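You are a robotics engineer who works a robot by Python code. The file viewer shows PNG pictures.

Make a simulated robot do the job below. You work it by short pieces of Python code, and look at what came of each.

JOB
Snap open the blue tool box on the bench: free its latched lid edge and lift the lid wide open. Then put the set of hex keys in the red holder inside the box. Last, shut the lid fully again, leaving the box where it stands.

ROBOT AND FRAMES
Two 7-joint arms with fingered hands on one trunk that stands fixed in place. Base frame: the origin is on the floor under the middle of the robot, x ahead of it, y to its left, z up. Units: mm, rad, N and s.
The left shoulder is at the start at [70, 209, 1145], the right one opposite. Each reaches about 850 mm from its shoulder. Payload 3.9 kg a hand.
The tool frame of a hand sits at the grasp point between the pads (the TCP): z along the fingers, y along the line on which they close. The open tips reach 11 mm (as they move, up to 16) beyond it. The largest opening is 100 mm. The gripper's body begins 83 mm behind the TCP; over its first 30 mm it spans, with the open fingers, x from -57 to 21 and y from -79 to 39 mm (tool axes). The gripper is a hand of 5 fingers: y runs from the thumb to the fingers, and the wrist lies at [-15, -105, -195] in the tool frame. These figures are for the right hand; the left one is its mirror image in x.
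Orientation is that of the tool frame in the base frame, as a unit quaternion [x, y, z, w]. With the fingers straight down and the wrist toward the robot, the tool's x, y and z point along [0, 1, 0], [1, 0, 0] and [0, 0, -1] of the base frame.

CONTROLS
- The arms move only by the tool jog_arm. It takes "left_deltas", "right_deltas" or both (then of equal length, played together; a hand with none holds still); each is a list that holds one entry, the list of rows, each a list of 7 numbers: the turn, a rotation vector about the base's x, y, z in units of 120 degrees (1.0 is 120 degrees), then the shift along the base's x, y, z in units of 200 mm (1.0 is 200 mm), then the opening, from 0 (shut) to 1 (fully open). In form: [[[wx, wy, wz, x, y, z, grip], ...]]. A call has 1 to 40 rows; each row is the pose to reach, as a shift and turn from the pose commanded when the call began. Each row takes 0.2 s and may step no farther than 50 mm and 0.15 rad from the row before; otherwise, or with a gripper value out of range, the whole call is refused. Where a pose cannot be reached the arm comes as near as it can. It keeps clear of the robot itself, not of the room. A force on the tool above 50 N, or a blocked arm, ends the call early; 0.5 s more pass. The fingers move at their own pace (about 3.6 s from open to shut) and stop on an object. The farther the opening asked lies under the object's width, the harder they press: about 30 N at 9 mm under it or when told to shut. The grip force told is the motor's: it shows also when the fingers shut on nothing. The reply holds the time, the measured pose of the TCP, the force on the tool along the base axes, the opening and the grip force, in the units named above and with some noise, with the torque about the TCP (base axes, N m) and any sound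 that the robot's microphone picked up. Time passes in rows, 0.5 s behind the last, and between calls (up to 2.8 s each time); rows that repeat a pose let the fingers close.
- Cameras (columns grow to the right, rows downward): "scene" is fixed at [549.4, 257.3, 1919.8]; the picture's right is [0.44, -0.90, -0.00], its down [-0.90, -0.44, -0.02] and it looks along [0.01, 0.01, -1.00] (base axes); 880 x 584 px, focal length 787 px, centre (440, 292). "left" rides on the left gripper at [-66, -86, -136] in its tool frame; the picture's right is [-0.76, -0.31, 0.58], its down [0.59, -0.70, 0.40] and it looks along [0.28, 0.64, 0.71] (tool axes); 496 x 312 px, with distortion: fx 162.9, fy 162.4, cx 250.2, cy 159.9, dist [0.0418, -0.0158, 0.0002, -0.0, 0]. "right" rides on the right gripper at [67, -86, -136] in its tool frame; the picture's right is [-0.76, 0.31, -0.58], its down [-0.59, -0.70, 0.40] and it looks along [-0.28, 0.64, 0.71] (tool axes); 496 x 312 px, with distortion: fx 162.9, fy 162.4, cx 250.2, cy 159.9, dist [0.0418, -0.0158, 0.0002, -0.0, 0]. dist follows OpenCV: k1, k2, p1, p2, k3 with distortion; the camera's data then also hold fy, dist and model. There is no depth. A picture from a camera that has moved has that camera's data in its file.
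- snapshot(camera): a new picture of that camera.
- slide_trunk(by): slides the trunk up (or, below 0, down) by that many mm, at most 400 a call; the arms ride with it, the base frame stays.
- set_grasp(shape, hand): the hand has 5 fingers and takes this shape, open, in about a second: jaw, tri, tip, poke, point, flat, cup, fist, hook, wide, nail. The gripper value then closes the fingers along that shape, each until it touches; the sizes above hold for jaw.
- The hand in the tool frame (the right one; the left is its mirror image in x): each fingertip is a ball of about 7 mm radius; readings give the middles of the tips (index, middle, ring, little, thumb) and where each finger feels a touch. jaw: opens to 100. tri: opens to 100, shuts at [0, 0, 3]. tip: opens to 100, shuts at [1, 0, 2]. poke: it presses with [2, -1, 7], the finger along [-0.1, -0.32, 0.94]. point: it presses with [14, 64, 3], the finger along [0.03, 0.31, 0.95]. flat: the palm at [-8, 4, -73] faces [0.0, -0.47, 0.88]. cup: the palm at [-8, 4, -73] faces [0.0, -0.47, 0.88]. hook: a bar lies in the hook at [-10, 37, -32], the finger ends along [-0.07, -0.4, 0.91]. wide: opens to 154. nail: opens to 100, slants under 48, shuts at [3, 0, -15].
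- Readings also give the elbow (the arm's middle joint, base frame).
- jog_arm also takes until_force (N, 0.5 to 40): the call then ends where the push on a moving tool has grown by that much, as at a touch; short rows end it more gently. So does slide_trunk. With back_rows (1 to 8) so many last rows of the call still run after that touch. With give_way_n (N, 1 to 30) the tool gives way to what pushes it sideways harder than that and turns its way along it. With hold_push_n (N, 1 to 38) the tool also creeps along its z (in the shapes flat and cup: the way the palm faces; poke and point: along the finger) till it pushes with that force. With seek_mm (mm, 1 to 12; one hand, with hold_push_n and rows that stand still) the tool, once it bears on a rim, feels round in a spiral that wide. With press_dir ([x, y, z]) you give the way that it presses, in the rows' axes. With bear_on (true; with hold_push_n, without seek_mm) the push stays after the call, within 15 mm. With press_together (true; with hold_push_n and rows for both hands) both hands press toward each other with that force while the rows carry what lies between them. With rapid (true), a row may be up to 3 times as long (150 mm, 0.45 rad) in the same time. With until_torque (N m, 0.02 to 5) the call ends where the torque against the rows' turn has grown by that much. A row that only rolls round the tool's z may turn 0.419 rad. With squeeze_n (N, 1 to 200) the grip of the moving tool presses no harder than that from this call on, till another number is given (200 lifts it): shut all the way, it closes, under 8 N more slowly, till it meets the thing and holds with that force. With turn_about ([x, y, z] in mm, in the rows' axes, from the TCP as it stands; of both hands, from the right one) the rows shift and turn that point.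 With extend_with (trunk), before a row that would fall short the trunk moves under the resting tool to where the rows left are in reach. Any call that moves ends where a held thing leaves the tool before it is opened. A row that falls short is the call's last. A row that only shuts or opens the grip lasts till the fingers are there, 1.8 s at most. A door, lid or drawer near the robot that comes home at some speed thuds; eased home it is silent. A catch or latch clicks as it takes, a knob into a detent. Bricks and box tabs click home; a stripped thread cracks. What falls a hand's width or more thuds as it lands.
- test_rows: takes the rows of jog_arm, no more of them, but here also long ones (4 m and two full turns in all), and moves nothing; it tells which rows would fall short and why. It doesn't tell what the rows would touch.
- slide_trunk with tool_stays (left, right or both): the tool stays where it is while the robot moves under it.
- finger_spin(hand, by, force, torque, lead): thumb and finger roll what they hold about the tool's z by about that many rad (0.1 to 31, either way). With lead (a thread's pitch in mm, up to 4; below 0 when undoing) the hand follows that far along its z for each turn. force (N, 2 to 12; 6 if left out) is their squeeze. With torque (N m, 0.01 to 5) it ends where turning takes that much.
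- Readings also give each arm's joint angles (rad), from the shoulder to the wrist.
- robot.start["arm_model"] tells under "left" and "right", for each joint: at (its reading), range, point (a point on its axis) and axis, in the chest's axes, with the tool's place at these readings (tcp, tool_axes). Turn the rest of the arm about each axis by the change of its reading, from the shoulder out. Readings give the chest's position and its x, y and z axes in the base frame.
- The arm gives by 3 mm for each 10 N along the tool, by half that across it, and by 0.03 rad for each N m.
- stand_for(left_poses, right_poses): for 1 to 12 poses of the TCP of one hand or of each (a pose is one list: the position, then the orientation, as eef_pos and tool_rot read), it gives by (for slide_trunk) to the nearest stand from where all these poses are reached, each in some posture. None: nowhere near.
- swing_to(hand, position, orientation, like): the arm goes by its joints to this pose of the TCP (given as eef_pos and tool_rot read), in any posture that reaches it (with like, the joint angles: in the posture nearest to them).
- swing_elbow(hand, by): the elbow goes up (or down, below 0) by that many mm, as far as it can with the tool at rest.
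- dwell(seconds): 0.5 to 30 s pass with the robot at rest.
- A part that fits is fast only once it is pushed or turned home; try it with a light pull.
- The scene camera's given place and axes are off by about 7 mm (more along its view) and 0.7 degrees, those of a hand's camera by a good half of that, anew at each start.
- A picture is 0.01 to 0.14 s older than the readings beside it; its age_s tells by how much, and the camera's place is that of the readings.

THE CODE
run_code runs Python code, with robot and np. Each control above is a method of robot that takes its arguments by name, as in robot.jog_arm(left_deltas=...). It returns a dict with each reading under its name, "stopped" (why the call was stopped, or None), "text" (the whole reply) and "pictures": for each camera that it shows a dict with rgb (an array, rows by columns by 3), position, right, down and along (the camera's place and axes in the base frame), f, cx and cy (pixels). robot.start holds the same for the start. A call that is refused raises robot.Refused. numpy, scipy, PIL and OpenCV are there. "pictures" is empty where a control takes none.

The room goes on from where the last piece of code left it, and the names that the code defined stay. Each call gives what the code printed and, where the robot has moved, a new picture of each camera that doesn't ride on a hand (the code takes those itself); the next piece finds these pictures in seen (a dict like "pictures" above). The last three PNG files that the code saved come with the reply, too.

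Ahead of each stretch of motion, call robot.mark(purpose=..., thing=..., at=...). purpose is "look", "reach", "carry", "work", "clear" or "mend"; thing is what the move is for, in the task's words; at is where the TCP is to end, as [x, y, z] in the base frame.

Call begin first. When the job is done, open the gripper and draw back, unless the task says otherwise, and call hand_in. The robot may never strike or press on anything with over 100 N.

Request:
begin()

```text
The code runs in /workdir/runs/start0.
clock: 0.0
left_eef_pos: [430.4, 417.1, 1231.5]
left_tool_rot: [0.571, 0.821, 0.0, 0.001]
left_contact_force: [-0.8, 0.2, -0.5]
left_moment: [0.02, -0.04, -0.02]
left_width: 99.7
left_finger_force: 0.1
left_shape: jaw
left_fingertips: [[-5.8, 54.8, 0.1], [11.0, 56.7, 3.9], [27.6, 58.1, 0.1], [43.1, 53.1, -21.9], [-0.4, -57.0, 3.4]]
left_joint angles: [2.314, 1.477, 1.663, 1.857, -0.819, -2.356, 1.508]
left_elbow: [112.9, 492.2, 1184.7]
right_eef_pos: [432.5, -0.2, 1293.3]
right_tool_rot: [0.571, 0.821, 0.001, -0.001]
right_contact_force: [0.3, 2.0, 0.3]
right_moment: [-0.03, 0.0, 0.01]
right_width: 99.9
right_finger_force: 0.1
right_shape: jaw
right_fingertips: [[6.0, 55.0, 0.3], [-10.4, 56.8, 3.7], [-28.2, 56.4, 1.1], [-43.0, 52.6, -21.2], [-0.1, -58.5, 2.7]]
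right_joint angles: [2.445, 0.567, 1.609, 1.672, 1.309, 1.857, -2.885]
right_elbow: [236.7, -335.8, 1346.2]
trunk travel left (down, up): [-787.0, 53.0]
chest position: [-0.2, 0.1, 1145.8]
chest axes: [[1.0, 0.0, 0.0], [0.0, 1.0, 0.0], [0.0, 0.0, 1.0]]
at 0 s; pictures: scene
```

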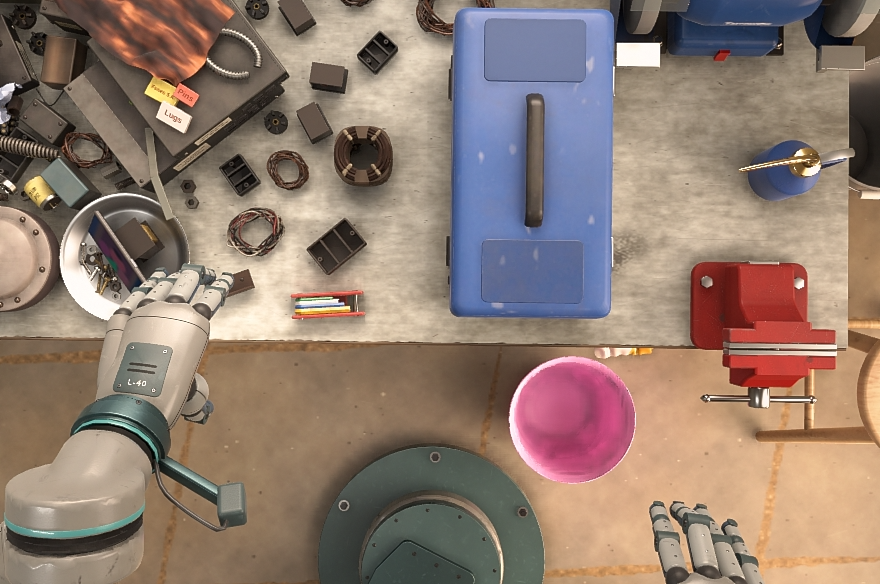

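```python
import numpy as np, cv2
from PIL import Image
print(robot.start.keys())
print(robot.start['arm_model'])
P={}
for c in ['scene','left','right']:
    r=robot.snapshot(camera=c)
    p=r['pictures'][c]
    P[c]=p
    print(c,{k:v for k,v in p.items() if k!='rgb'})
    im=Image.fromarray(p['rgb'])
    im=im.resize((im.width*2,im.height*2),Image.LANCZOS)
    im.save(c+'.png')
```

```text
dict_keys(['stopped', 'text', 'clock', 'left_eef_pos', 'left_tool_rot', 'left_contact_force', 'left_moment', 'left_width', 'left_finger_force', 'left_shape', 'left_fingertips', 'left_joint angles', 'left_elbow', 'right_eef_pos', 'right_tool_rot', 'right_contact_force', 'right_moment', 'right_width', 'right_finger_force', 'right_shape', 'right_fingertips', 'right_joint angles', 'right_elbow', 'trunk travel left (down, up)', 'chest position', 'chest axes', 'pictures', 'arm_model'])
{'left': {'at': [2.31518, 1.47568, 1.6633, 1.85755, -0.81873, -2.35619, 1.50849], 'range': [[-1.15192, 2.96706], [-0.40143, 2.56563], [-2.56563, 2.56563], [0.03491, 2.51327], [-2.86234, 2.86234], [-2.86234, 2.86234], [-3.00197, 3.00197]], 'point': [[70.0, 139.5, 0.0], [70.0, 208.7, 0.0], [76.0, 294.8, 5.6], [109.9, 492.8, 40.5], [184.2, 480.2, 123.0], [326.1, 394.9, 281.3], [357.2, 406.4, 237.4]], 'axis': [[0.0, -1.0, 0.0], [-0.6775, 0.0, 0.7355], [-0.0698, -0.9955, -0.0643], [0.7423, -0.0088, -0.67], [-0.6195, 0.3722, -0.6912], [-0.9105, -0.3956, -0.1206], [-0.5644, -0.2089, 0.7986]], 'slides': [False, False, False, False, False, False, False], 'tcp': [430.0, 417.3, 86.4], 'tool_axes': [[-0.348, 0.9375, -0.0007], [0.9375, 0.348, 0.0], [0.0003, -0.0007, -1.0]]}, 'right': {'at': [2.44451, 0.56688, 1.60937, 1.67272, 1.30935, 1.85686, -2.88433], 'range': [[-1.15192, 2.96706], [-0.40143, 2.56563], [-2.56563, 2.56563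], [0.03491, 2.51327], [-2.86234, 2.86234], [-2.86234, 2.86234], [-3.00197, 3.00197]], 'point': [[70.0, -139.5, 0.0], [70.0, -208.8, 0.0], [116.8, -255.2, 55.9], [235.4, -338.5, 199.3], [280.1, -255.5, 259.4], [339.3, -50.9, 343.7], [370.3, -39.3, 299.8]], 'axis': [[0.0, -1.0, 0.0], [0.7667, 0.0, -0.6419], [0.5415, -0.537, 0.6468], [-0.7795, -0.0325, 0.6256], [0.2581, 0.8932, 0.3681], [-0.1739, 0.8291, -0.5313], [0.5638, 0.2095, -0.7989]], 'slides': [False, False, False, False, False, False, False], 'tcp': [432.6, -0.1, 148.7], 'tool_axes': [[-0.3472, 0.9378, 0.0009], [0.9378, 0.3472, -0.0005], [-0.0008, 0.0007, -1.0]]}}
scene {'position': array([ 549.4,  257.3, 1919.8]), 'right': array([ 0.4402, -0.8979, -0.0021]), 'down': array([-0.8978, -0.4401, -0.0168]), 'along': array([ 0.0142,  0.0092, -0.9999]), 'f': 787.3, 'cx': 440.0, 'cy': 292.0, 'age_s': 0.141}
left {'position': array([ 371.8,  324.4, 1367.3]), 'right': array([-0.0247, -0.8165, -0.5769]), 'down': array([-0.865 ,  0.3068, -0.3971]), 'along': array([ 0.5012,  0.4892, -0.7138]), 'f': 162.9, 'cx': 250.2, 'cy': 159.9, 'fy': 162.4, 'dist': array([ 0.0418, -0.0158,  0.0002, -0.    ,  0.    ]), 'model': 'radial', 'age_s': 0.122}
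right {'position': array([ 327.7,   34.3, 1431. ]), 'right': array([ 0.55  , -0.6044,  0.5765]), 'down': array([-0.4551, -0.7956, -0.4   ]), 'along': array([ 0.7003, -0.0423, -0.7126]), 'f': 162.9, 'cx': 250.2, 'cy': 159.9, 'fy': 162.4, 'dist': array([ 0.0418, -0.0158,  0.0002, -0.    ,  0.    ]), 'model': 'radial', 'age_s': 0.14}
at 0 s; pictures: scene.png, left.png, right.png
```

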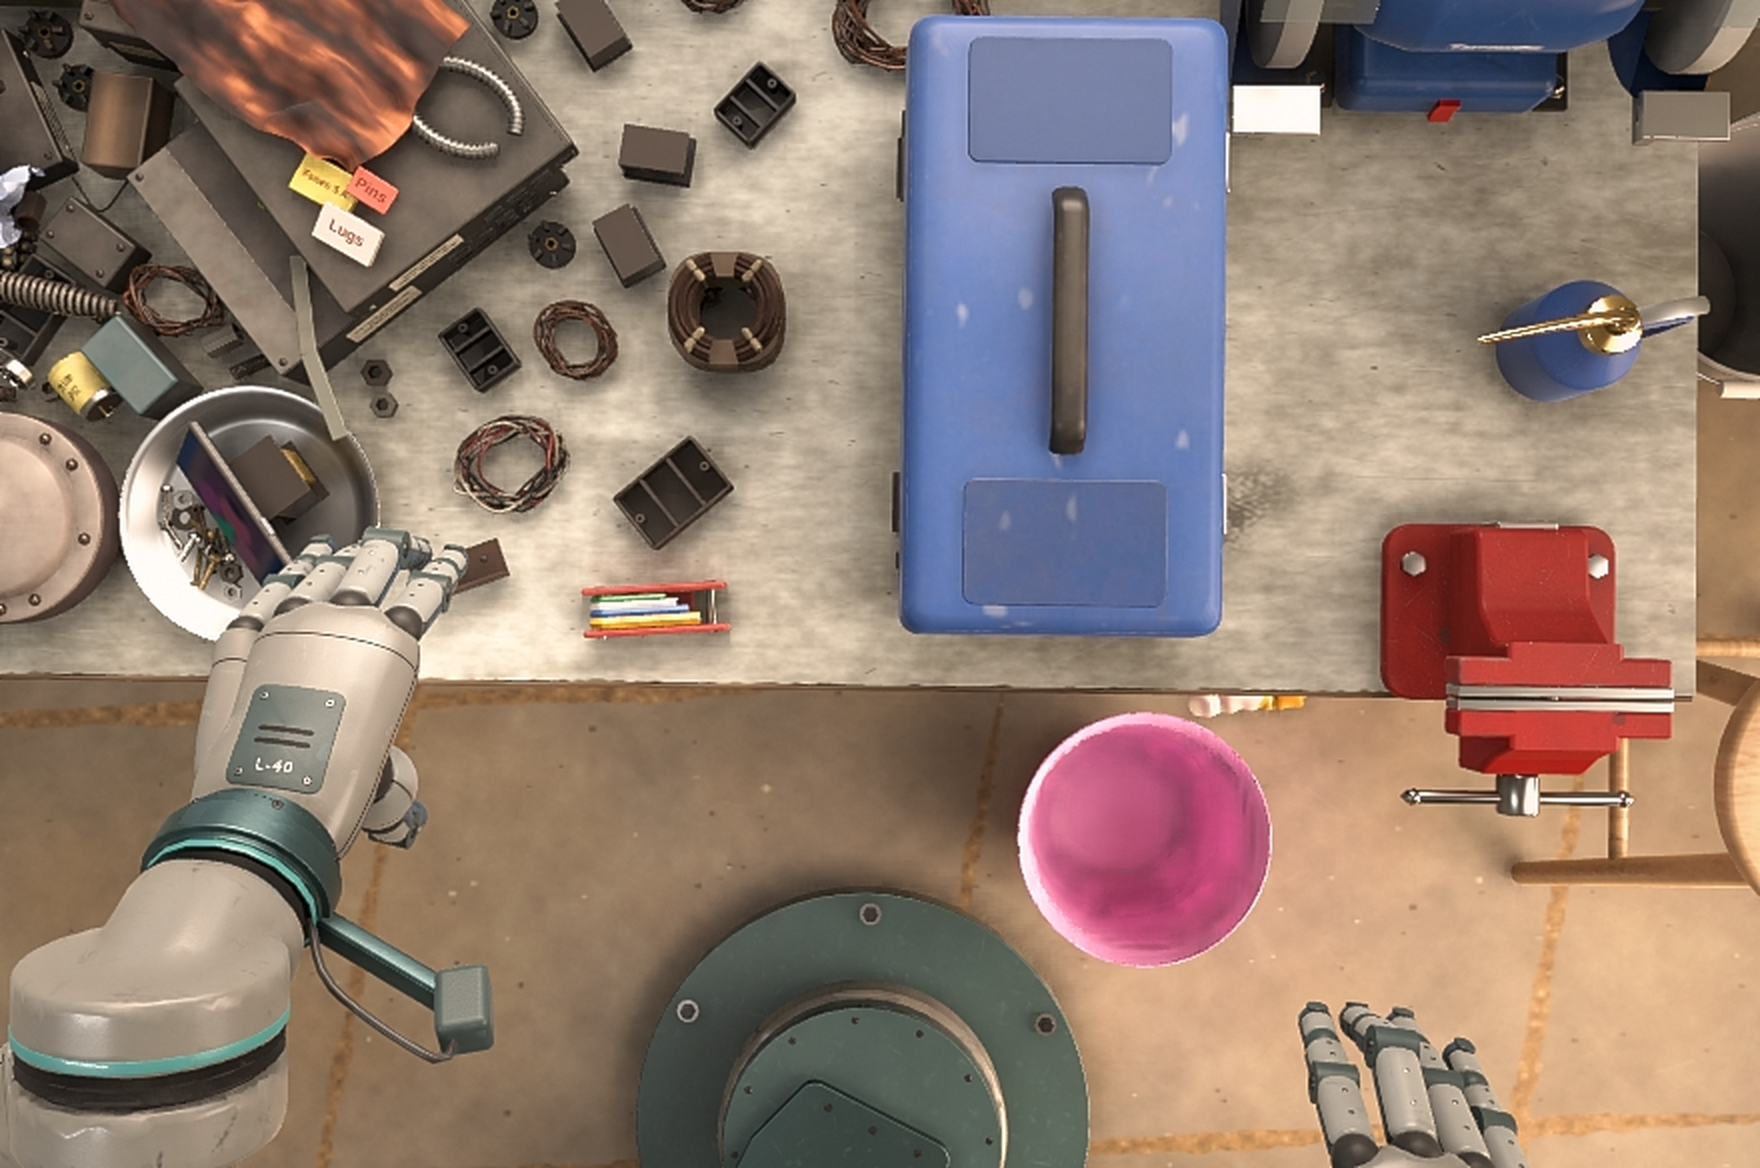

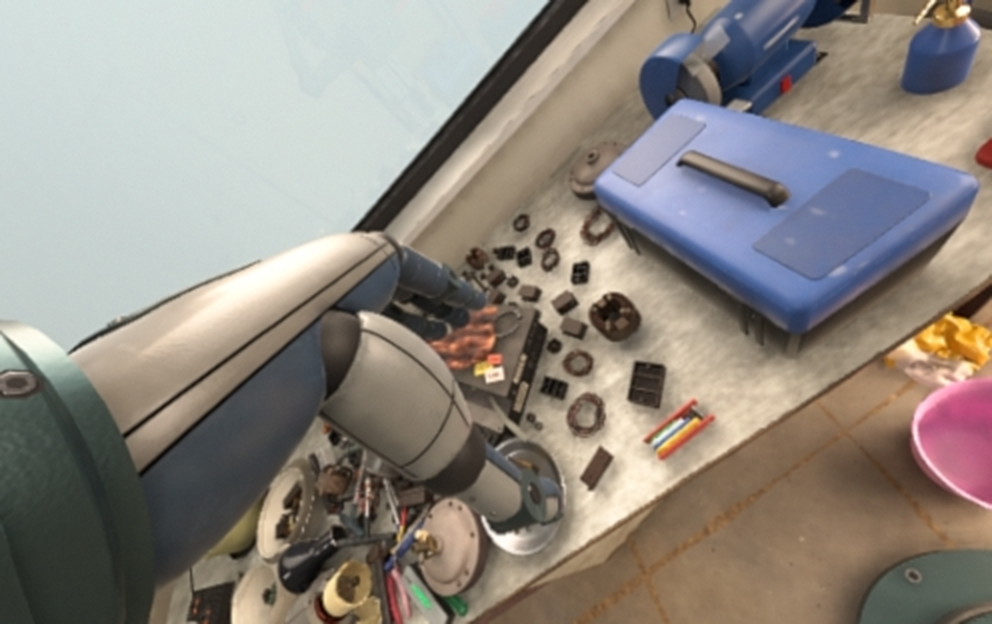

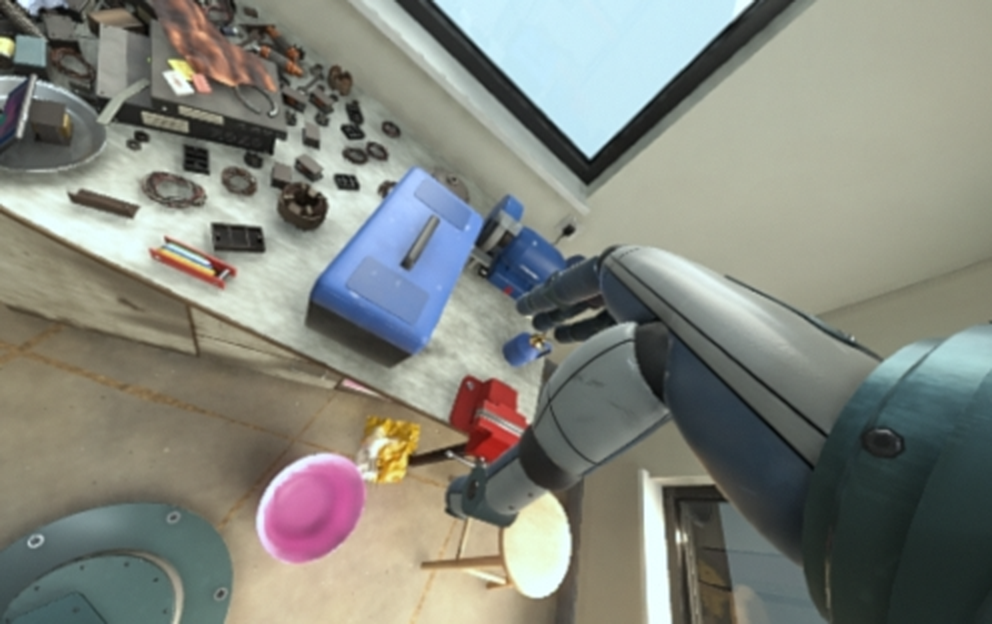

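```python
def crop(p,x0,y0,x1,y1,s,name,gamma=1.0):
    a=p['rgb'] if isinstance(p,dict) else p
    a=(255*(np.asarray(a,float)/255)**gamma).clip(0,255).astype(np.uint8)
    im=Image.fromarray(a).crop((x0,y0,x1,y1)).resize((int((x1-x0)*s),int((y1-y0)*s)),Image.BICUBIC)
    im.save(name)
def avg(c,n=8):
    ps=[robot.snapshot(camera=c)['pictures'][c] for i in range(n)]
    p=dict(ps[-1]); p['rgb']=np.mean([q['rgb'].astype(float) for q in ps],0).round().astype(np.uint8)
    return p
for c in P: P[c]=avg(c)
P0=dict(P)
crop(P['scene'],420,0,650,340,4,'a.png',0.8)
crop(P['left'],285,35,496,200,6,'b.png',0.7)
crop(P['right'],135,70,285,200,8,'c.png',0.7)
```

```text
at 0 s; pictures: a.png, b.png, c.png
```

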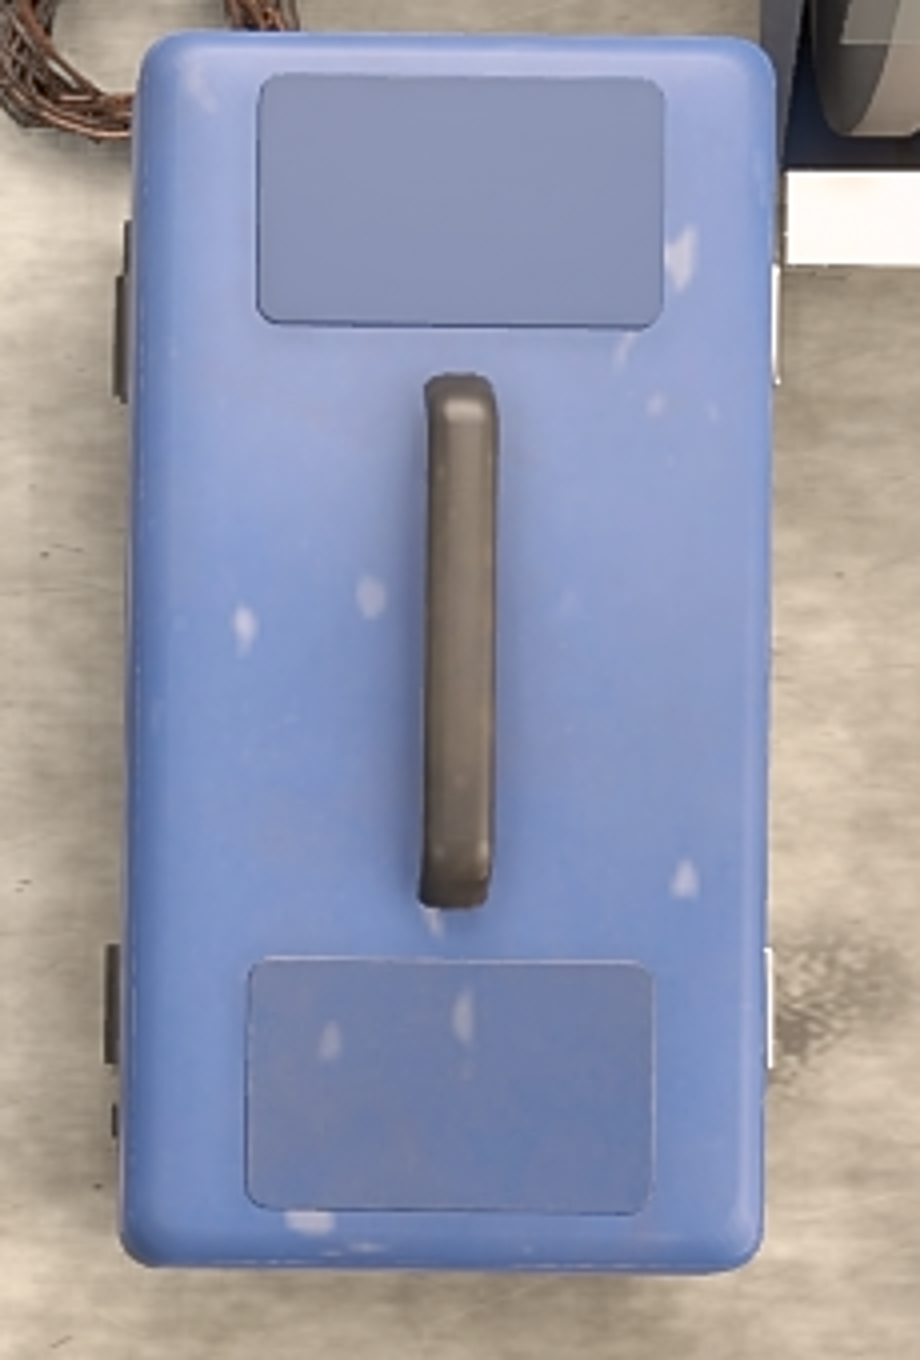

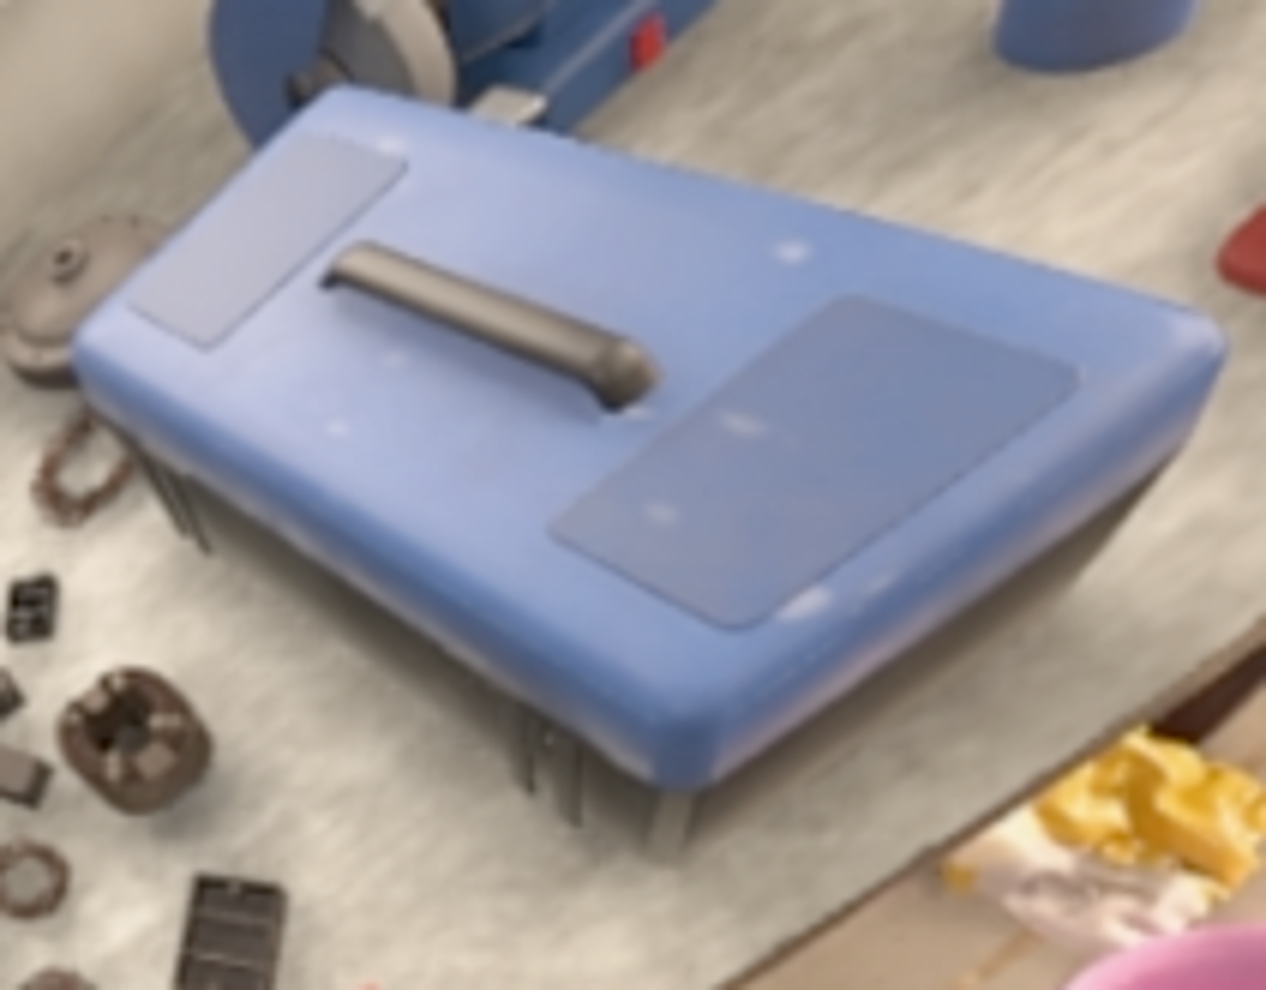

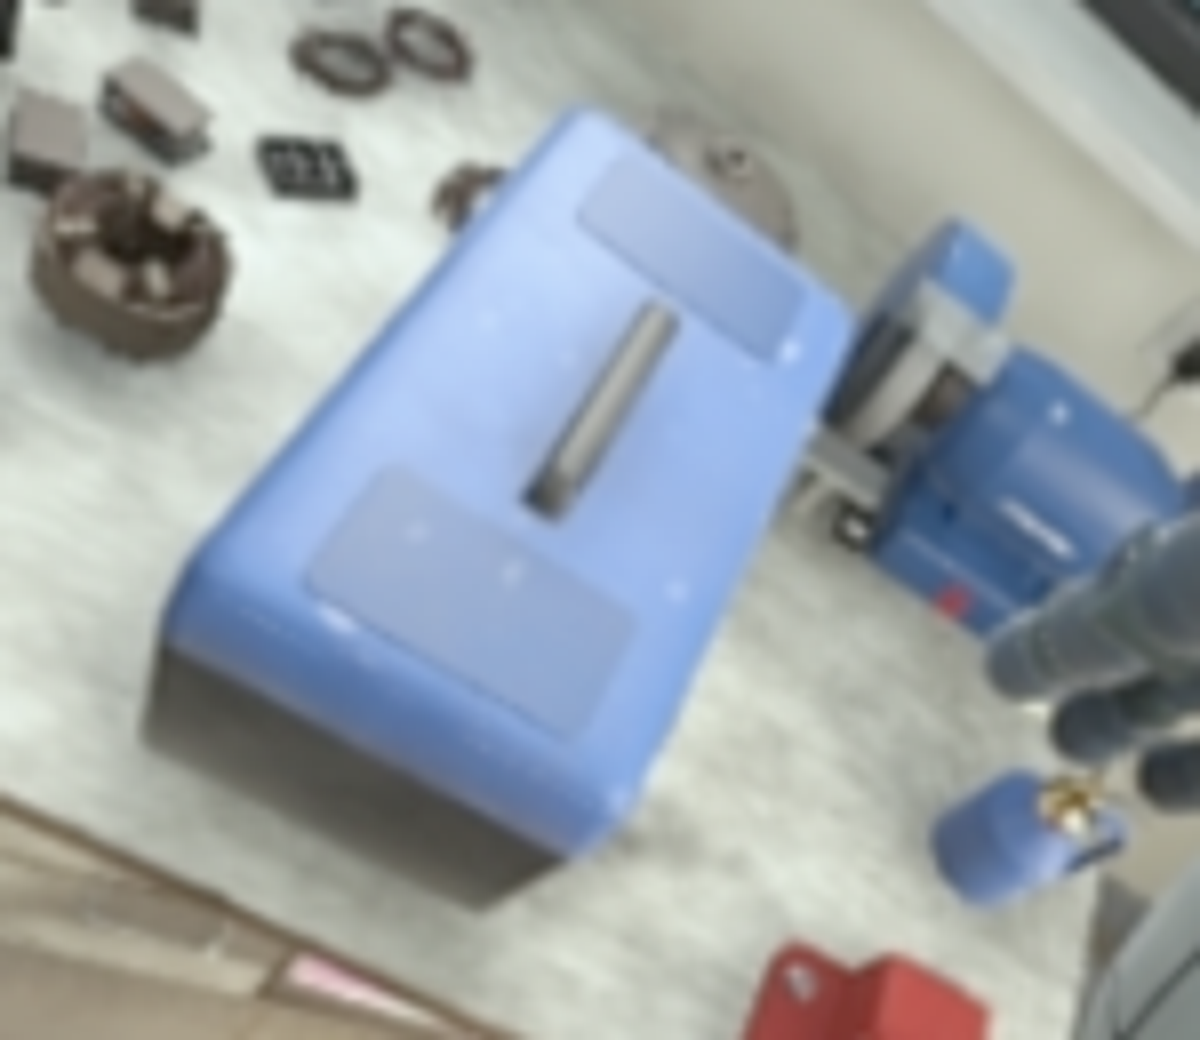

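```python
from scipy.spatial.transform import Rotation as Rot
np.set_printoptions(precision=1,suppress=True,linewidth=160)
def ray(p,u,v):
    if 'dist' in p:
        K=np.array([[p['f'],0,p['cx']],[0,p['fy'],p['cy']],[0,0,1]])
        x,y=cv2.undistortPointsIter(np.array([[[u,v]]],float),K,np.array(p['dist']),None,None,(3,100,1e-9))[0,0]
    else:
        x,y=(u-p['cx'])/p['f'],(v-p['cy'])/p['f']
    d=p['along']+x*p['right']+y*p['down']
    return np.array(p['position'],float),d/np.linalg.norm(d)
def proj(p,X):
    d=np.atleast_2d(X)-p['position']
    c=np.stack([d@p['right'],d@p['down'],d@p['along']],1)
    x,y=c[:,0]/c[:,2],c[:,1]/c[:,2]
    if 'dist' in p:
        k1,k2,p1,p2,k3=p['dist']; r2=x*x+y*y; k=1+k1*r2+k2*r2**2+k3*r2**3
        x,y=x*k+2*p1*x*y+p2*(r2+2*x*x),y*k+p1*(r2+2*y*y)+2*p2*x*y
    return np.stack([p['cx']+p['f']*x,p['cy']+p.get('fy',p['f'])*y],1)
def tri(rs):
    A=sum(np.eye(3)-np.outer(d,d) for o,d in rs); b=sum((np.eye(3)-np.outer(d,d))@o for o,d in rs)
    X=np.linalg.solve(A,b)
    return X,np.array([np.linalg.norm(np.cross(X-o,d)) for o,d in rs])
def onz(p,u,v,z):
    o,d=ray(p,u,v); return o+d*(z-o[2])/d[2]
S=lambda x,y:(x/4+420,y/4); L=lambda x,y:(x/6+285,y/6+35); R_=lambda x,y:(x/8+135,y/8+70)
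M=[((330,1040),(660,513),(418,527)),((463,1015),(740,422),(512,572)),((684,880),(790,251),(675,587)),((245,628),(337,428),(490,320)),((370,597),(392,358),(567,356)),((682,260),(385,146),(790,350)),((310,1221),(803,603),(338,620))]
for s,l,r in M:
    print(tri([ray(P['scene'],*S(*s)),ray(P['left'],*L(*l)),ray(P['right'],*R_(*r))]))
crop(P['scene'],160,150,400,350,6,'a.png',0.8)
crop(P['left'],255,160,375,260,11,'b.png',0.8)
crop(P['right'],20,55,150,160,11,'c.png',0.8)
```

```text
(array([636.7, 210.8, 936.8]), array([4.2, 1.7, 5.8]))
(array([662.4, 176.6, 936.1]), array([4.7, 1.2, 5.4]))
(array([730.2, 134.5, 937.3]), array([3.6, 2. , 4.9]))
(array([742.4, 292.7, 933.5]), array([4.2, 2.8, 6.3]))
(array([767.6, 262. , 934.9]), array([3.6, 2.5, 5.3]))
(array([906.8, 222.5, 935.1]), array([3.8, 5.3, 5.8]))
(array([583.8, 190.6, 933. ]), array([5.2, 0.7, 5.8]))
at 0 s; pictures: a.png, b.png, c.png
```

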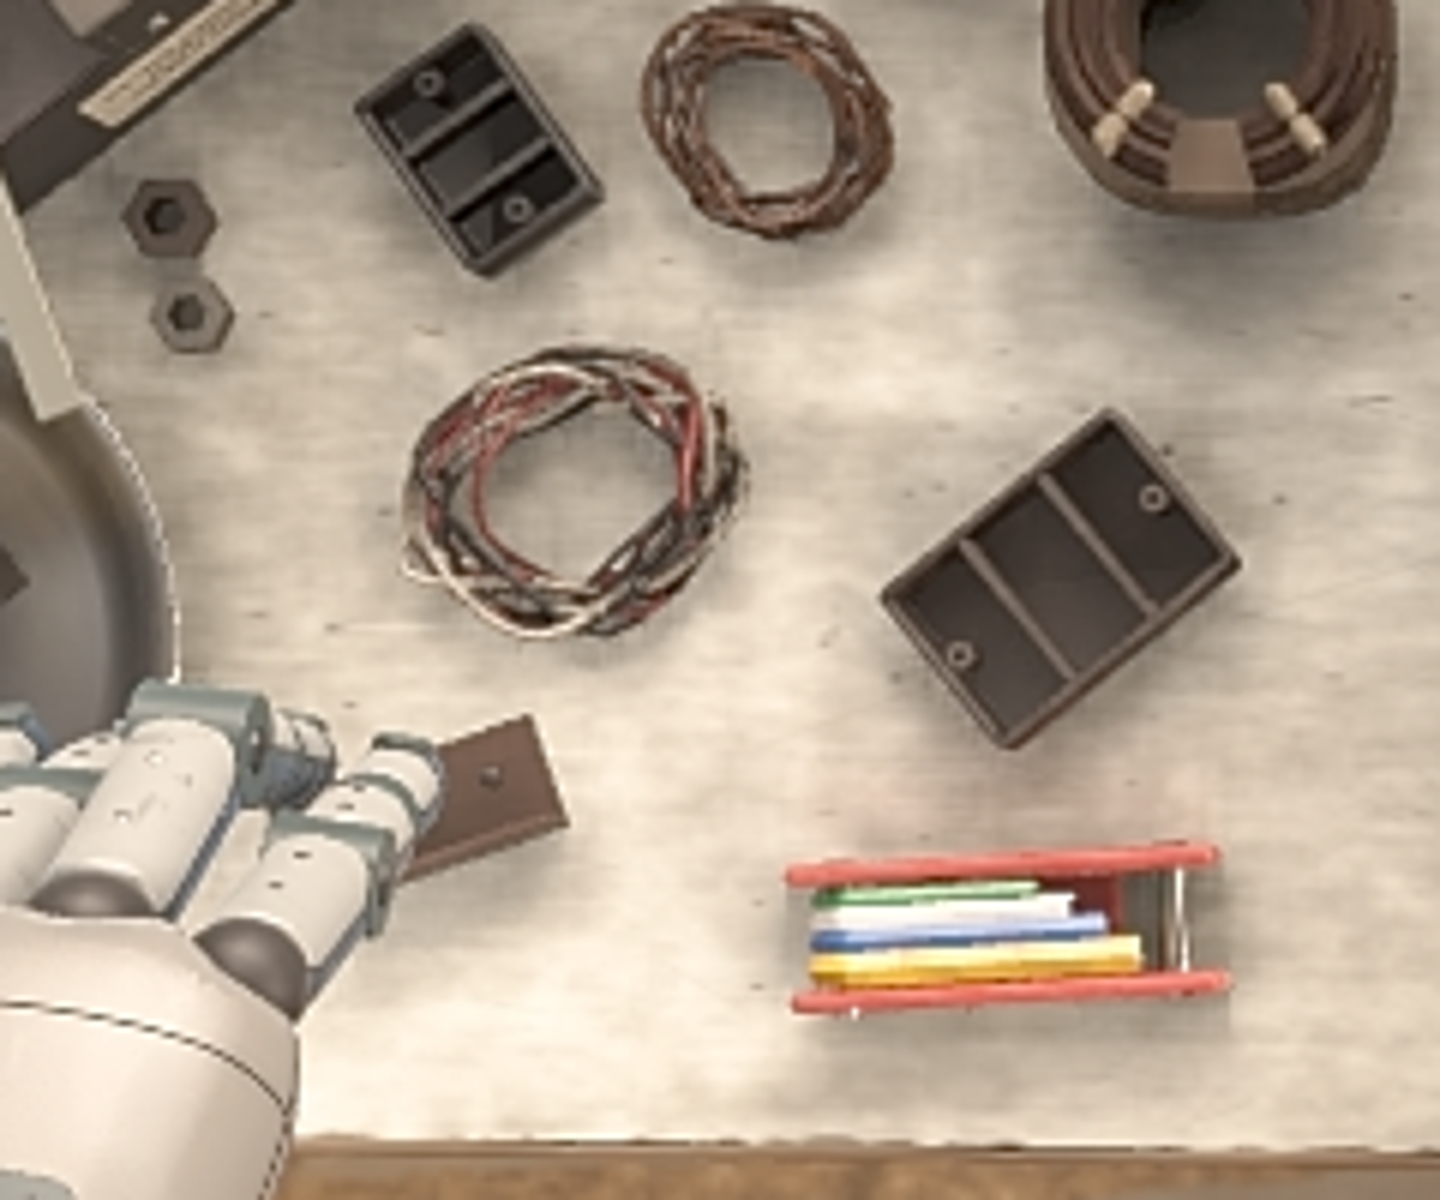

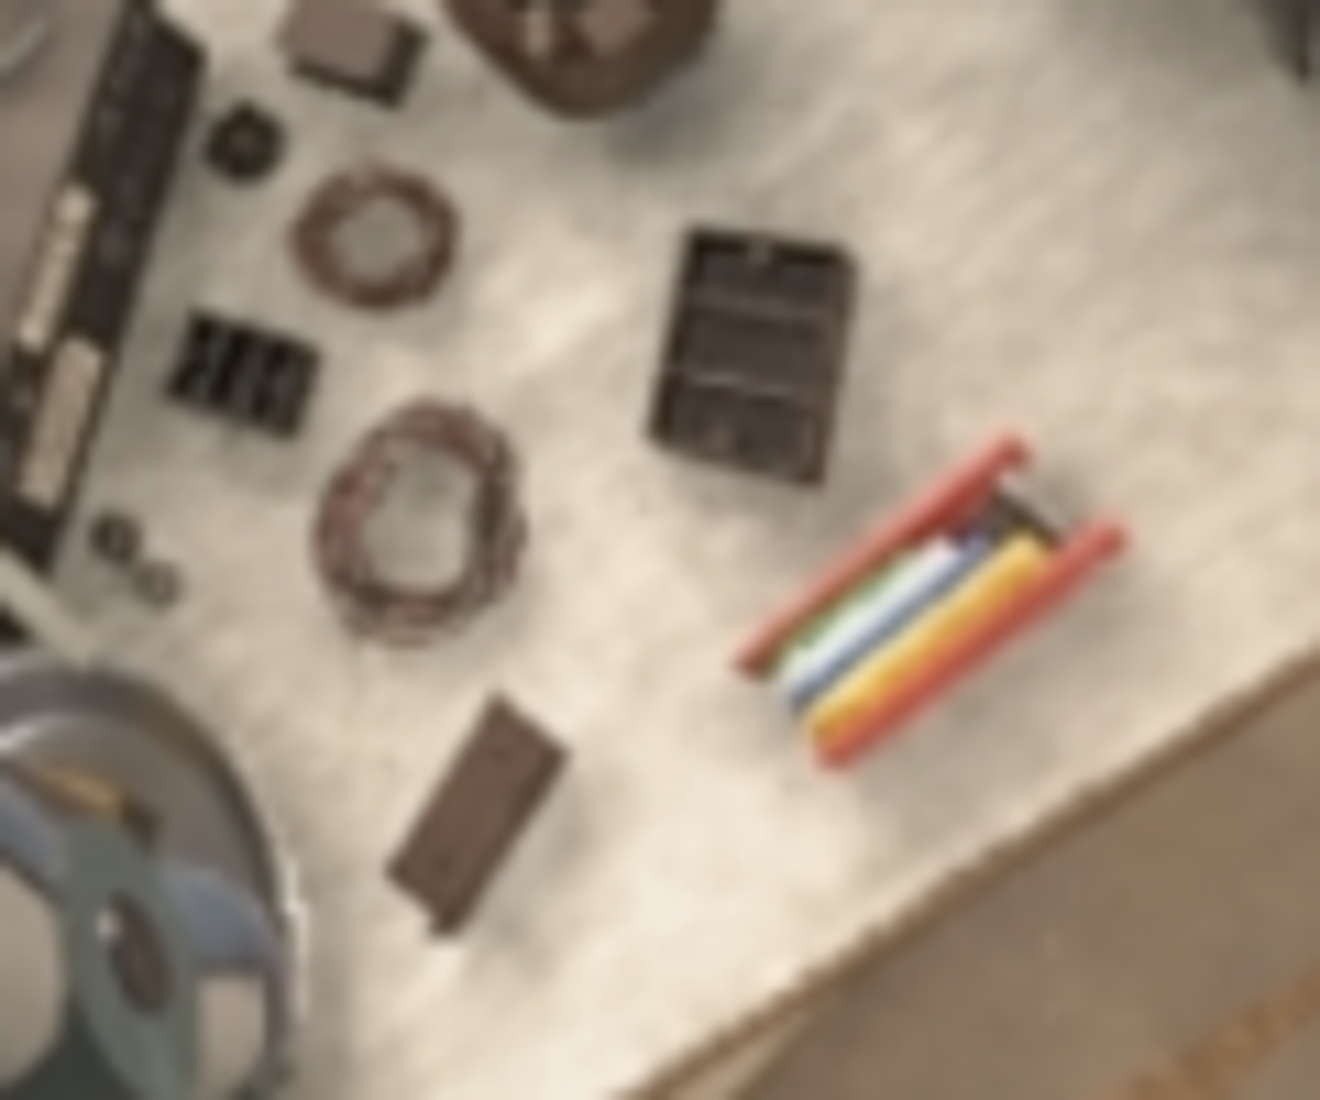

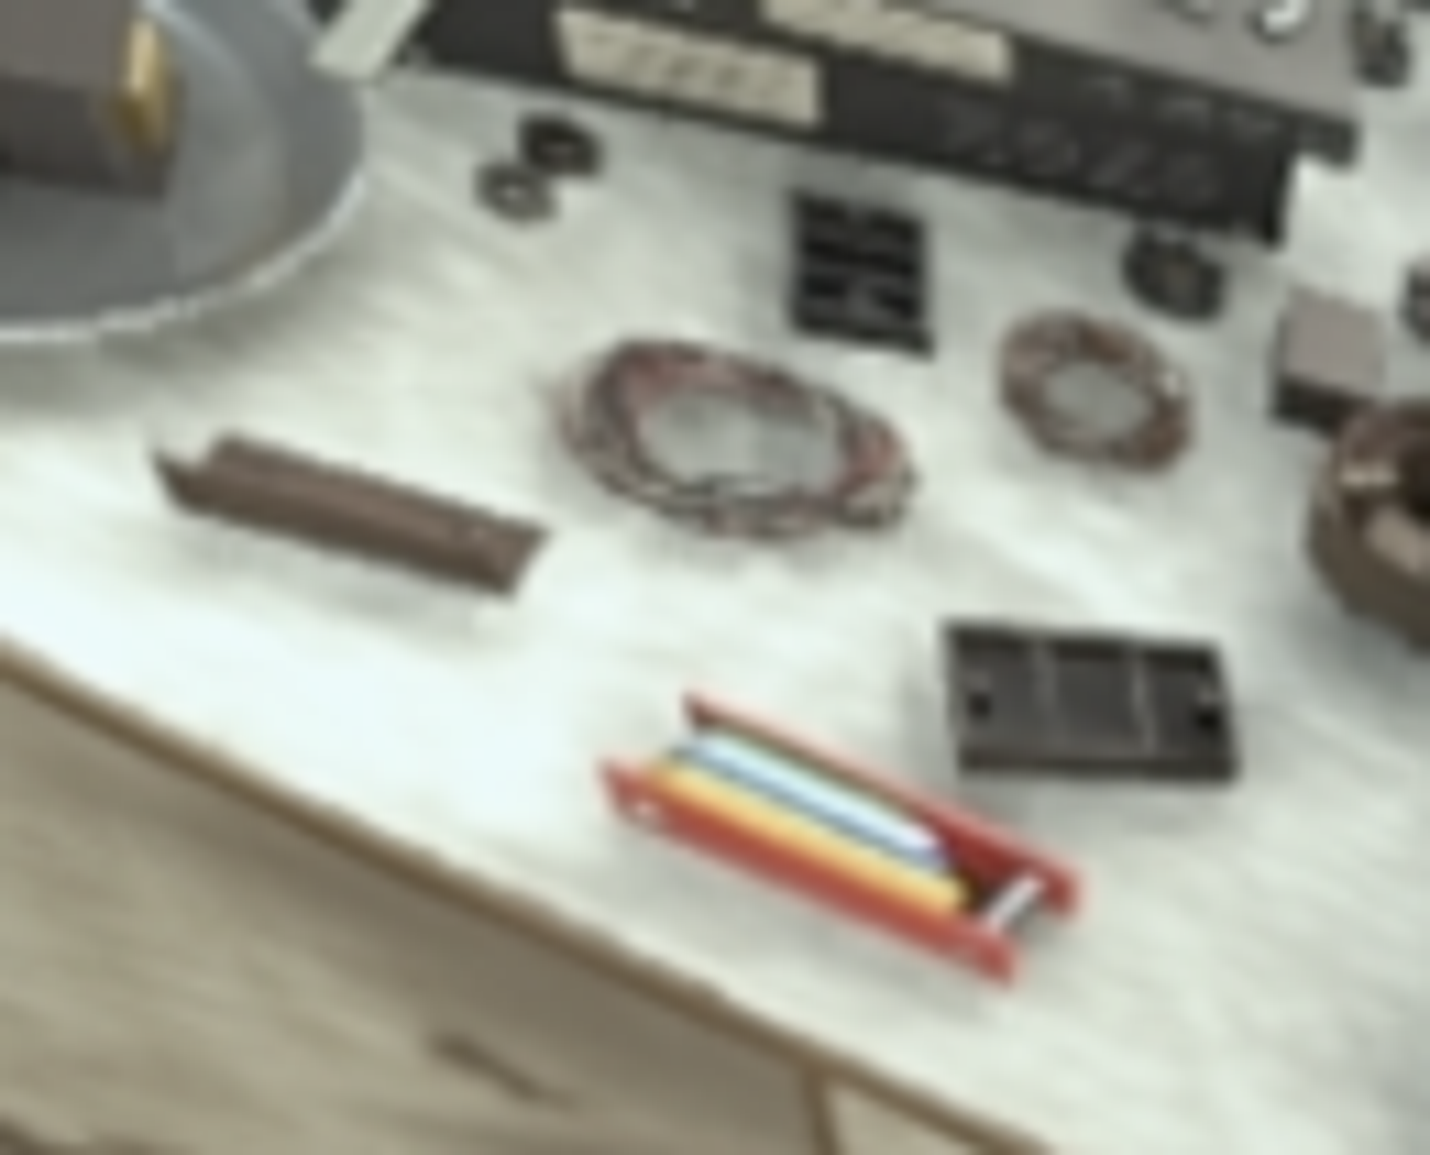

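```python
from scipy.optimize import least_squares
S2=lambda x,y:(x/6+160,y/6+150); L2=lambda x,y:(x/11+255,y/11+160); R2=lambda x,y:(x/11+20,y/11+55)
obs={}
for i,(s,l,r) in enumerate(M): obs['m%d'%i]=[(P0['scene'],'scene',S(*s)),(P0['left'],'left',L(*l)),(P0['right'],'right',R_(*r))]
N={'kFL':((788,877),(738,666),(688,697)),'kFR':((1220,853),(1018,442),(1080,882)),'kNL':((795,1003),(826,766),(603,764)),'kNR':((1230,980),(1122,535),(1013,950)),
'nut1':((165,216),(115,537),(560,143)),'nut2':((189,314),(155,584),(514,188)),'coil':((768,125),(376,238),(1097,392)),
'plate1':((530,715),(497,692),(550,530)),'bk1':((1110,408),(690,228),(1222,640)),'bk2':((882,597),(648,436),(942,620))}
for k,(s,l,r) in N.items(): obs[k]=[(P0['scene'],'scene',S2(*s)),(P0['left'],'left',L2(*l)),(P0['right'],'right',R2(*r))]
H={'c1':((250,960),(548,530),(390,462)),'c2':((652,965),(850,294),(642,617)),'c3':((648,1210),(1082,380),(570,742)),'c4':((249,1204),(735,630),(302,582)),
'c5':((260,318),(207,350),(577,215)),'c6':((660,324),(410,160),(768,362)),'c7':((263,77),(128,303),(625,153))}
for k,(s,l,r) in H.items(): obs[k]=[(P0['scene'],'scene',S(*s)),(P0['left'],'left',L(*l)),(P0['right'],'right',R_(*r))]
def corr(p,c):
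    q=dict(p); A=np.stack([p['right'],p['down'],p['along']],1)
    B=A@Rot.from_rotvec(c[3:6]).as_matrix()
    q['position']=p['position']+A@c[:3]; q['right'],q['down'],q['along']=B.T
    return q
cams=['scene','left','right']
sig={'scene':np.array([5,5,8,.008,.008,.008]),'left':np.array([2.5,2.5,3,.005,.005,.005]),'right':np.array([2.5,2.5,3,.005,.005,.005])}
def ba(obs,extra=None):
    keys=list(obs)
    X0=np.concatenate([tri([ray(p,*uv) for p,c,uv in obs[k]])[0] for k in keys])
    def f(x):
        C={c:x[6*i:6*i+6]*sig[c] for i,c in enumerate(cams)}
        r=[x[:18]]; cache={}
        XX={k:x[18+3*j:21+3*j] for j,k in enumerate(keys)}
        for k in keys:
            for p,c,uv in obs[k]:
                if id(p) not in cache: cache[id(p)]=corr(p,C[c])
                r.append((proj(cache[id(p)],XX[k])[0]-uv)/0.5)
        if extra: r.append(extra(C,XX))
        return np.concatenate(r)
    s=least_squares(f,np.concatenate([np.zeros(18),X0]),loss='soft_l1')
    C={c:s.x[6*i:6*i+6]*sig[c] for i,c in enumerate(cams)}
    return C,{k:s.x[18+3*j:21+3*j] for j,k in enumerate(keys)},s
C,X,s=ba(obs)
print(s.x[:18].reshape(3,6),np.sqrt(np.mean(s.fun[18:]**2))*.5)
for k in X: print(k,X[k])
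Q={c:corr(P0[c],C[c]) for c in cams}
print('bottom near left',tri([ray(Q['left'],*L(668,860)),ray(Q['right'],*R_(143,738))]))
print('lid lower near left',tri([ray(Q['left'],*L(682,790)),ray(Q['right'],*R_(163,640))]))
print('handle near top',tri([ray(Q['scene'],*S(457,870)),ray(Q['left'],*L(630,352)),ray(Q['right'],*R_(553,480))]))
print('handle far top',tri([ray(Q['scene'],*S(463,410)),ray(Q['left'],*L(365,252)),ray(Q['right'],*R_(664,312))]))
for nm,uv in {'nl':(119,1265),'nr':(765,1275),'fl':(137,30),'fr':(778,38),'hinge1':(770,1005),'hinge2':(777,325),'l1':(105,1005),'l2':(114,340)}.items():
    print(nm,onz(Q['scene'],*S(*uv),925),onz(Q['scene'],*S(*uv),895))
def tips(r,h):
    return np.array(r[h+'_eef_pos'])+Rot.from_quat(r[h+'_tool_rot']).apply(np.array(r[h+'_fingertips']))
def draw(p,pts,name,box=None,s=3,lines=(),gamma=0.8):
    a=(255*(p['rgb']/255.)**gamma).astype(np.uint8)
    x0,y0,x1,y1=box or (0,0,a.shape[1],a.shape[0])
    im=np.array(Image.fromarray(a).crop((x0,y0,x1,y1)).resize((int((x1-x0)*s),int((y1-y0)*s)),Image.BICUBIC))
    if len(pts):
      for u,v in proj(p,pts): cv2.circle(im,(int((u-x0)*s),int((v-y0)*s)),3,(255,0,0),-1)
    for l in lines:
        l=np.array(l,float); pp=np.concatenate([np.linspace(l[i],l[i+1],12) for i in range(len(l)-1)])
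        cv2.polylines(im,[((proj(p,pp)-[x0,y0])*s).round().astype(np.int32)],False,(0,255,0),1)
    Image.fromarray(im).save(name)
draw(Q['scene'],np.vstack([tips(robot.start,'left'),tips(robot.start,'right')]),'a.png',s=2)
```

```text
[[ 1.1 -0.3 -0.3 -0.1 -0.1 -1.5]
 [ 0.4 -0.4  0.3  1.2  0.4  0.4]
 [-0.8 -0.2 -1.1  0.5 -0.4 -0.8]] 0.2712255451794564
m0 [636.5 210.  938.6]
m1 [662.3 176.3 938.6]
m2 [731.3 133.8 938.1]
m3 [740.3 292.  937.6]
m4 [766.4 261.5 938.2]
m5 [905.6 221.9 937.6]
m6 [583.5 190.  935.8]
kFL [465.4 452.6 782.6]
kFR [517.2 363.1 779.4]
kNL [438.6 437.5 781.6]
kNR [490.5 347.4 778.9]
nut1 [539.7 667.2 762.3]
nut2 [520.7 651.  762.3]
coil [626.  542.2 772.5]
plate1 [470.3 532.2 757.6]
bk1 [601.7 435.6 776.5]
bk2 [535.8 464.  777.4]
c1 [647.9 243.2 936.1]
c2 [702.9 130.2 937.3]
c3 [634.5  97.2 933.5]
c4 [579.7 209.6 937.9]
c5 [829.2 331.8 938.8]
c6 [883.2 218.9 940.8]
c7 [899.  365.2 934.5]
bottom near left (array([558.6, 229.6, 759.7]), array([0.5, 0.5]))
lid lower near left (array([551.3, 232.1, 869.2]), array([0.7, 0.7]))
handle near top (array([697.6, 198.8, 958.7]), array([1.7, 2.1, 2.2]))
handle far top (array([825.9, 258.8, 953.2]), array([3.3, 4.3, 1.8]))
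nl [544. 237. 925.] [543.8 236.5 895. ]
nr [633.4  53.1 925. ] [635.8  47.1 895. ]
fl [897.7 409.1 925. ] [908.1 413.8 895. ]
fr [987.2 225.7 925. ] [1000.3  224.8  895. ]
hinge1 [710.5  90.  925. ] [715.3  85.1 895. ]
hinge2 [905.  184.9 925. ] [915.6 182.8 895. ]
l1 [615.6 278.1 925. ] [617.5 278.9 895. ]
l2 [805.9 370.9 925. ] [813.5 374.5 895. ]
at 0 s; pictures: a.png
```

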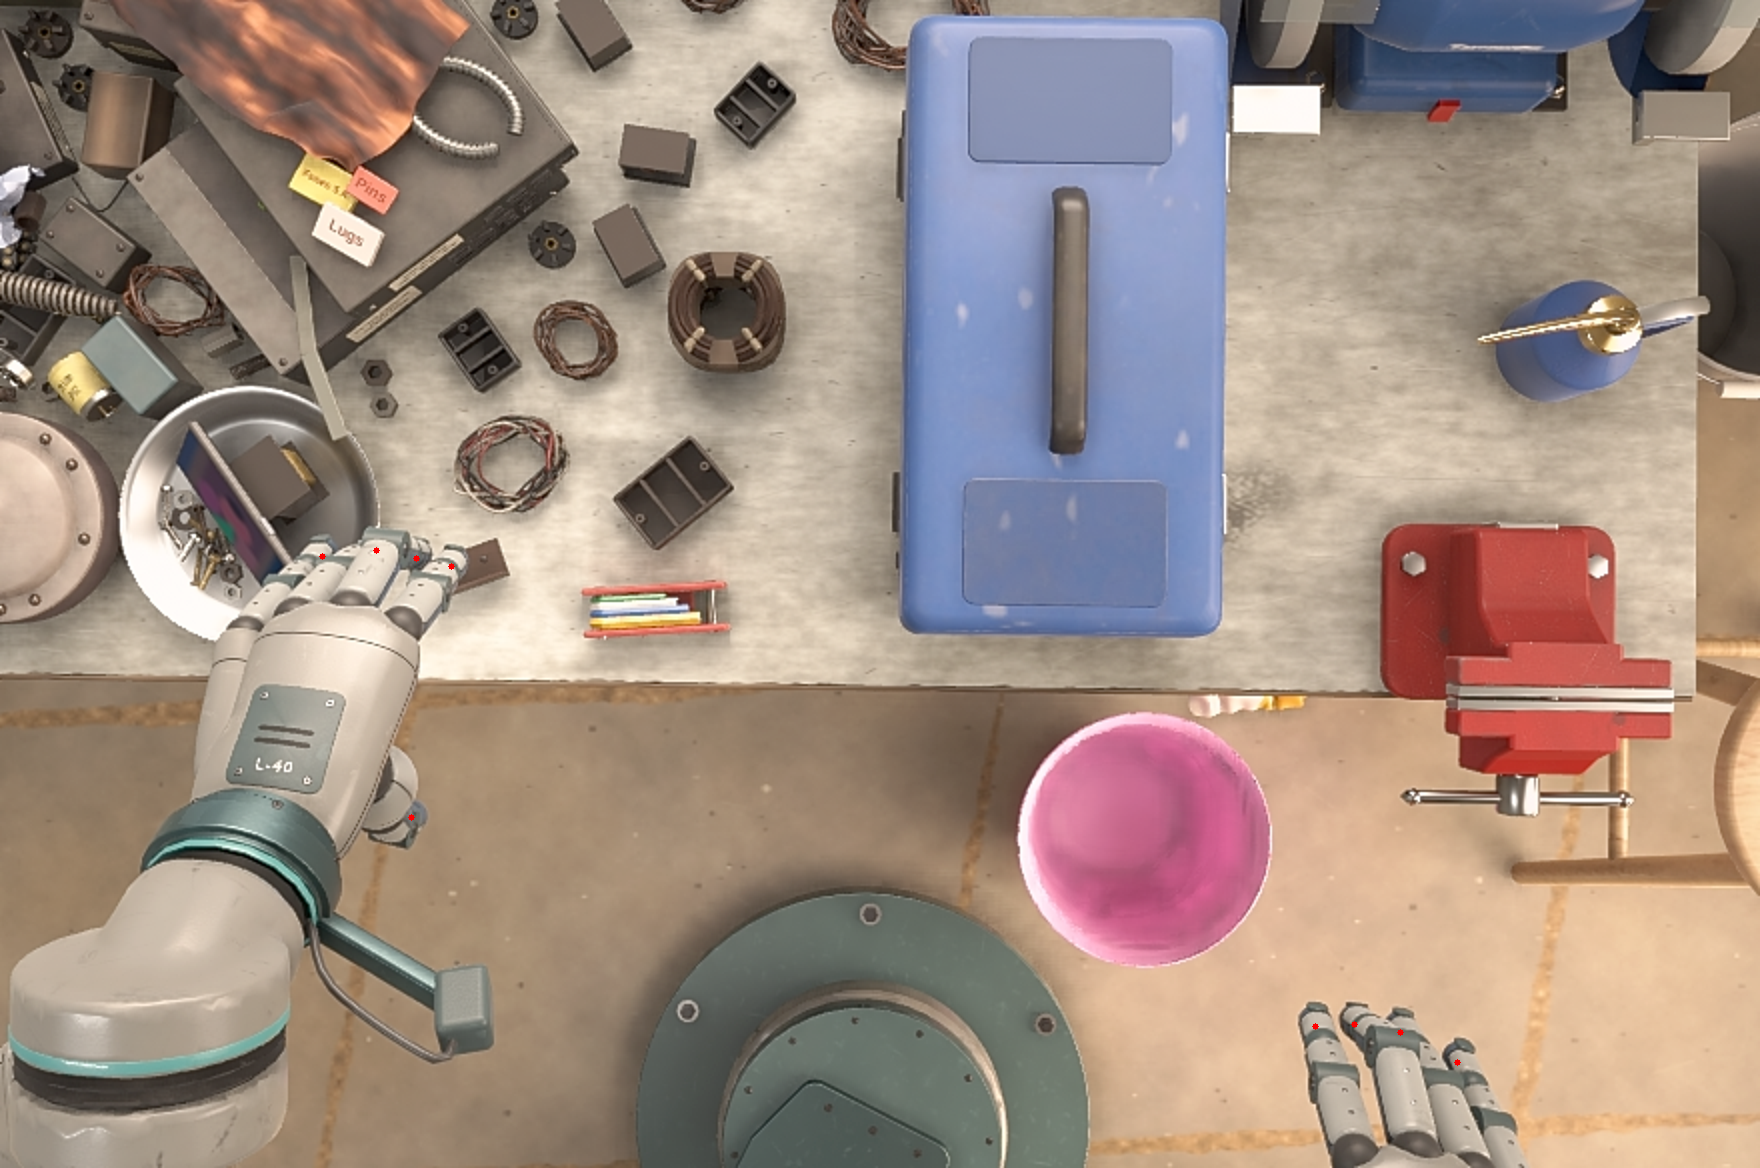

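```python
def avgf(c,n=16):
    ps=[robot.snapshot(camera=c)['pictures'][c] for i in range(n)]
    p=dict(ps[-1]); p['rgb']=np.mean([q['rgb'].astype(float) for q in ps],0)
    return p
def cropf(p,x0,y0,x1,y1,s,name,lo=0,hi=255,gamma=1):
    a=np.asarray(p['rgb'],np.float32)[y0:y1,x0:x1]
    a=cv2.resize(a,None,fx=s,fy=s,interpolation=cv2.INTER_LANCZOS4)
    a=((a-lo)/(hi-lo)).clip(0,1)**gamma
    Image.fromarray((a*255).astype(np.uint8)).save(name)
pl=avgf('left'); ps=avgf('scene')
cropf(pl,295,90,420,190,11,'a.png',10,150,0.8)
cropf(ps,435,220,475,325,12,'b.png',10,200,0.8)
cropf(ps,435,30,475,135,12,'c.png',10,200,0.8)
```

```text
at 0 s; pictures: a.png, b.png, c.png
```

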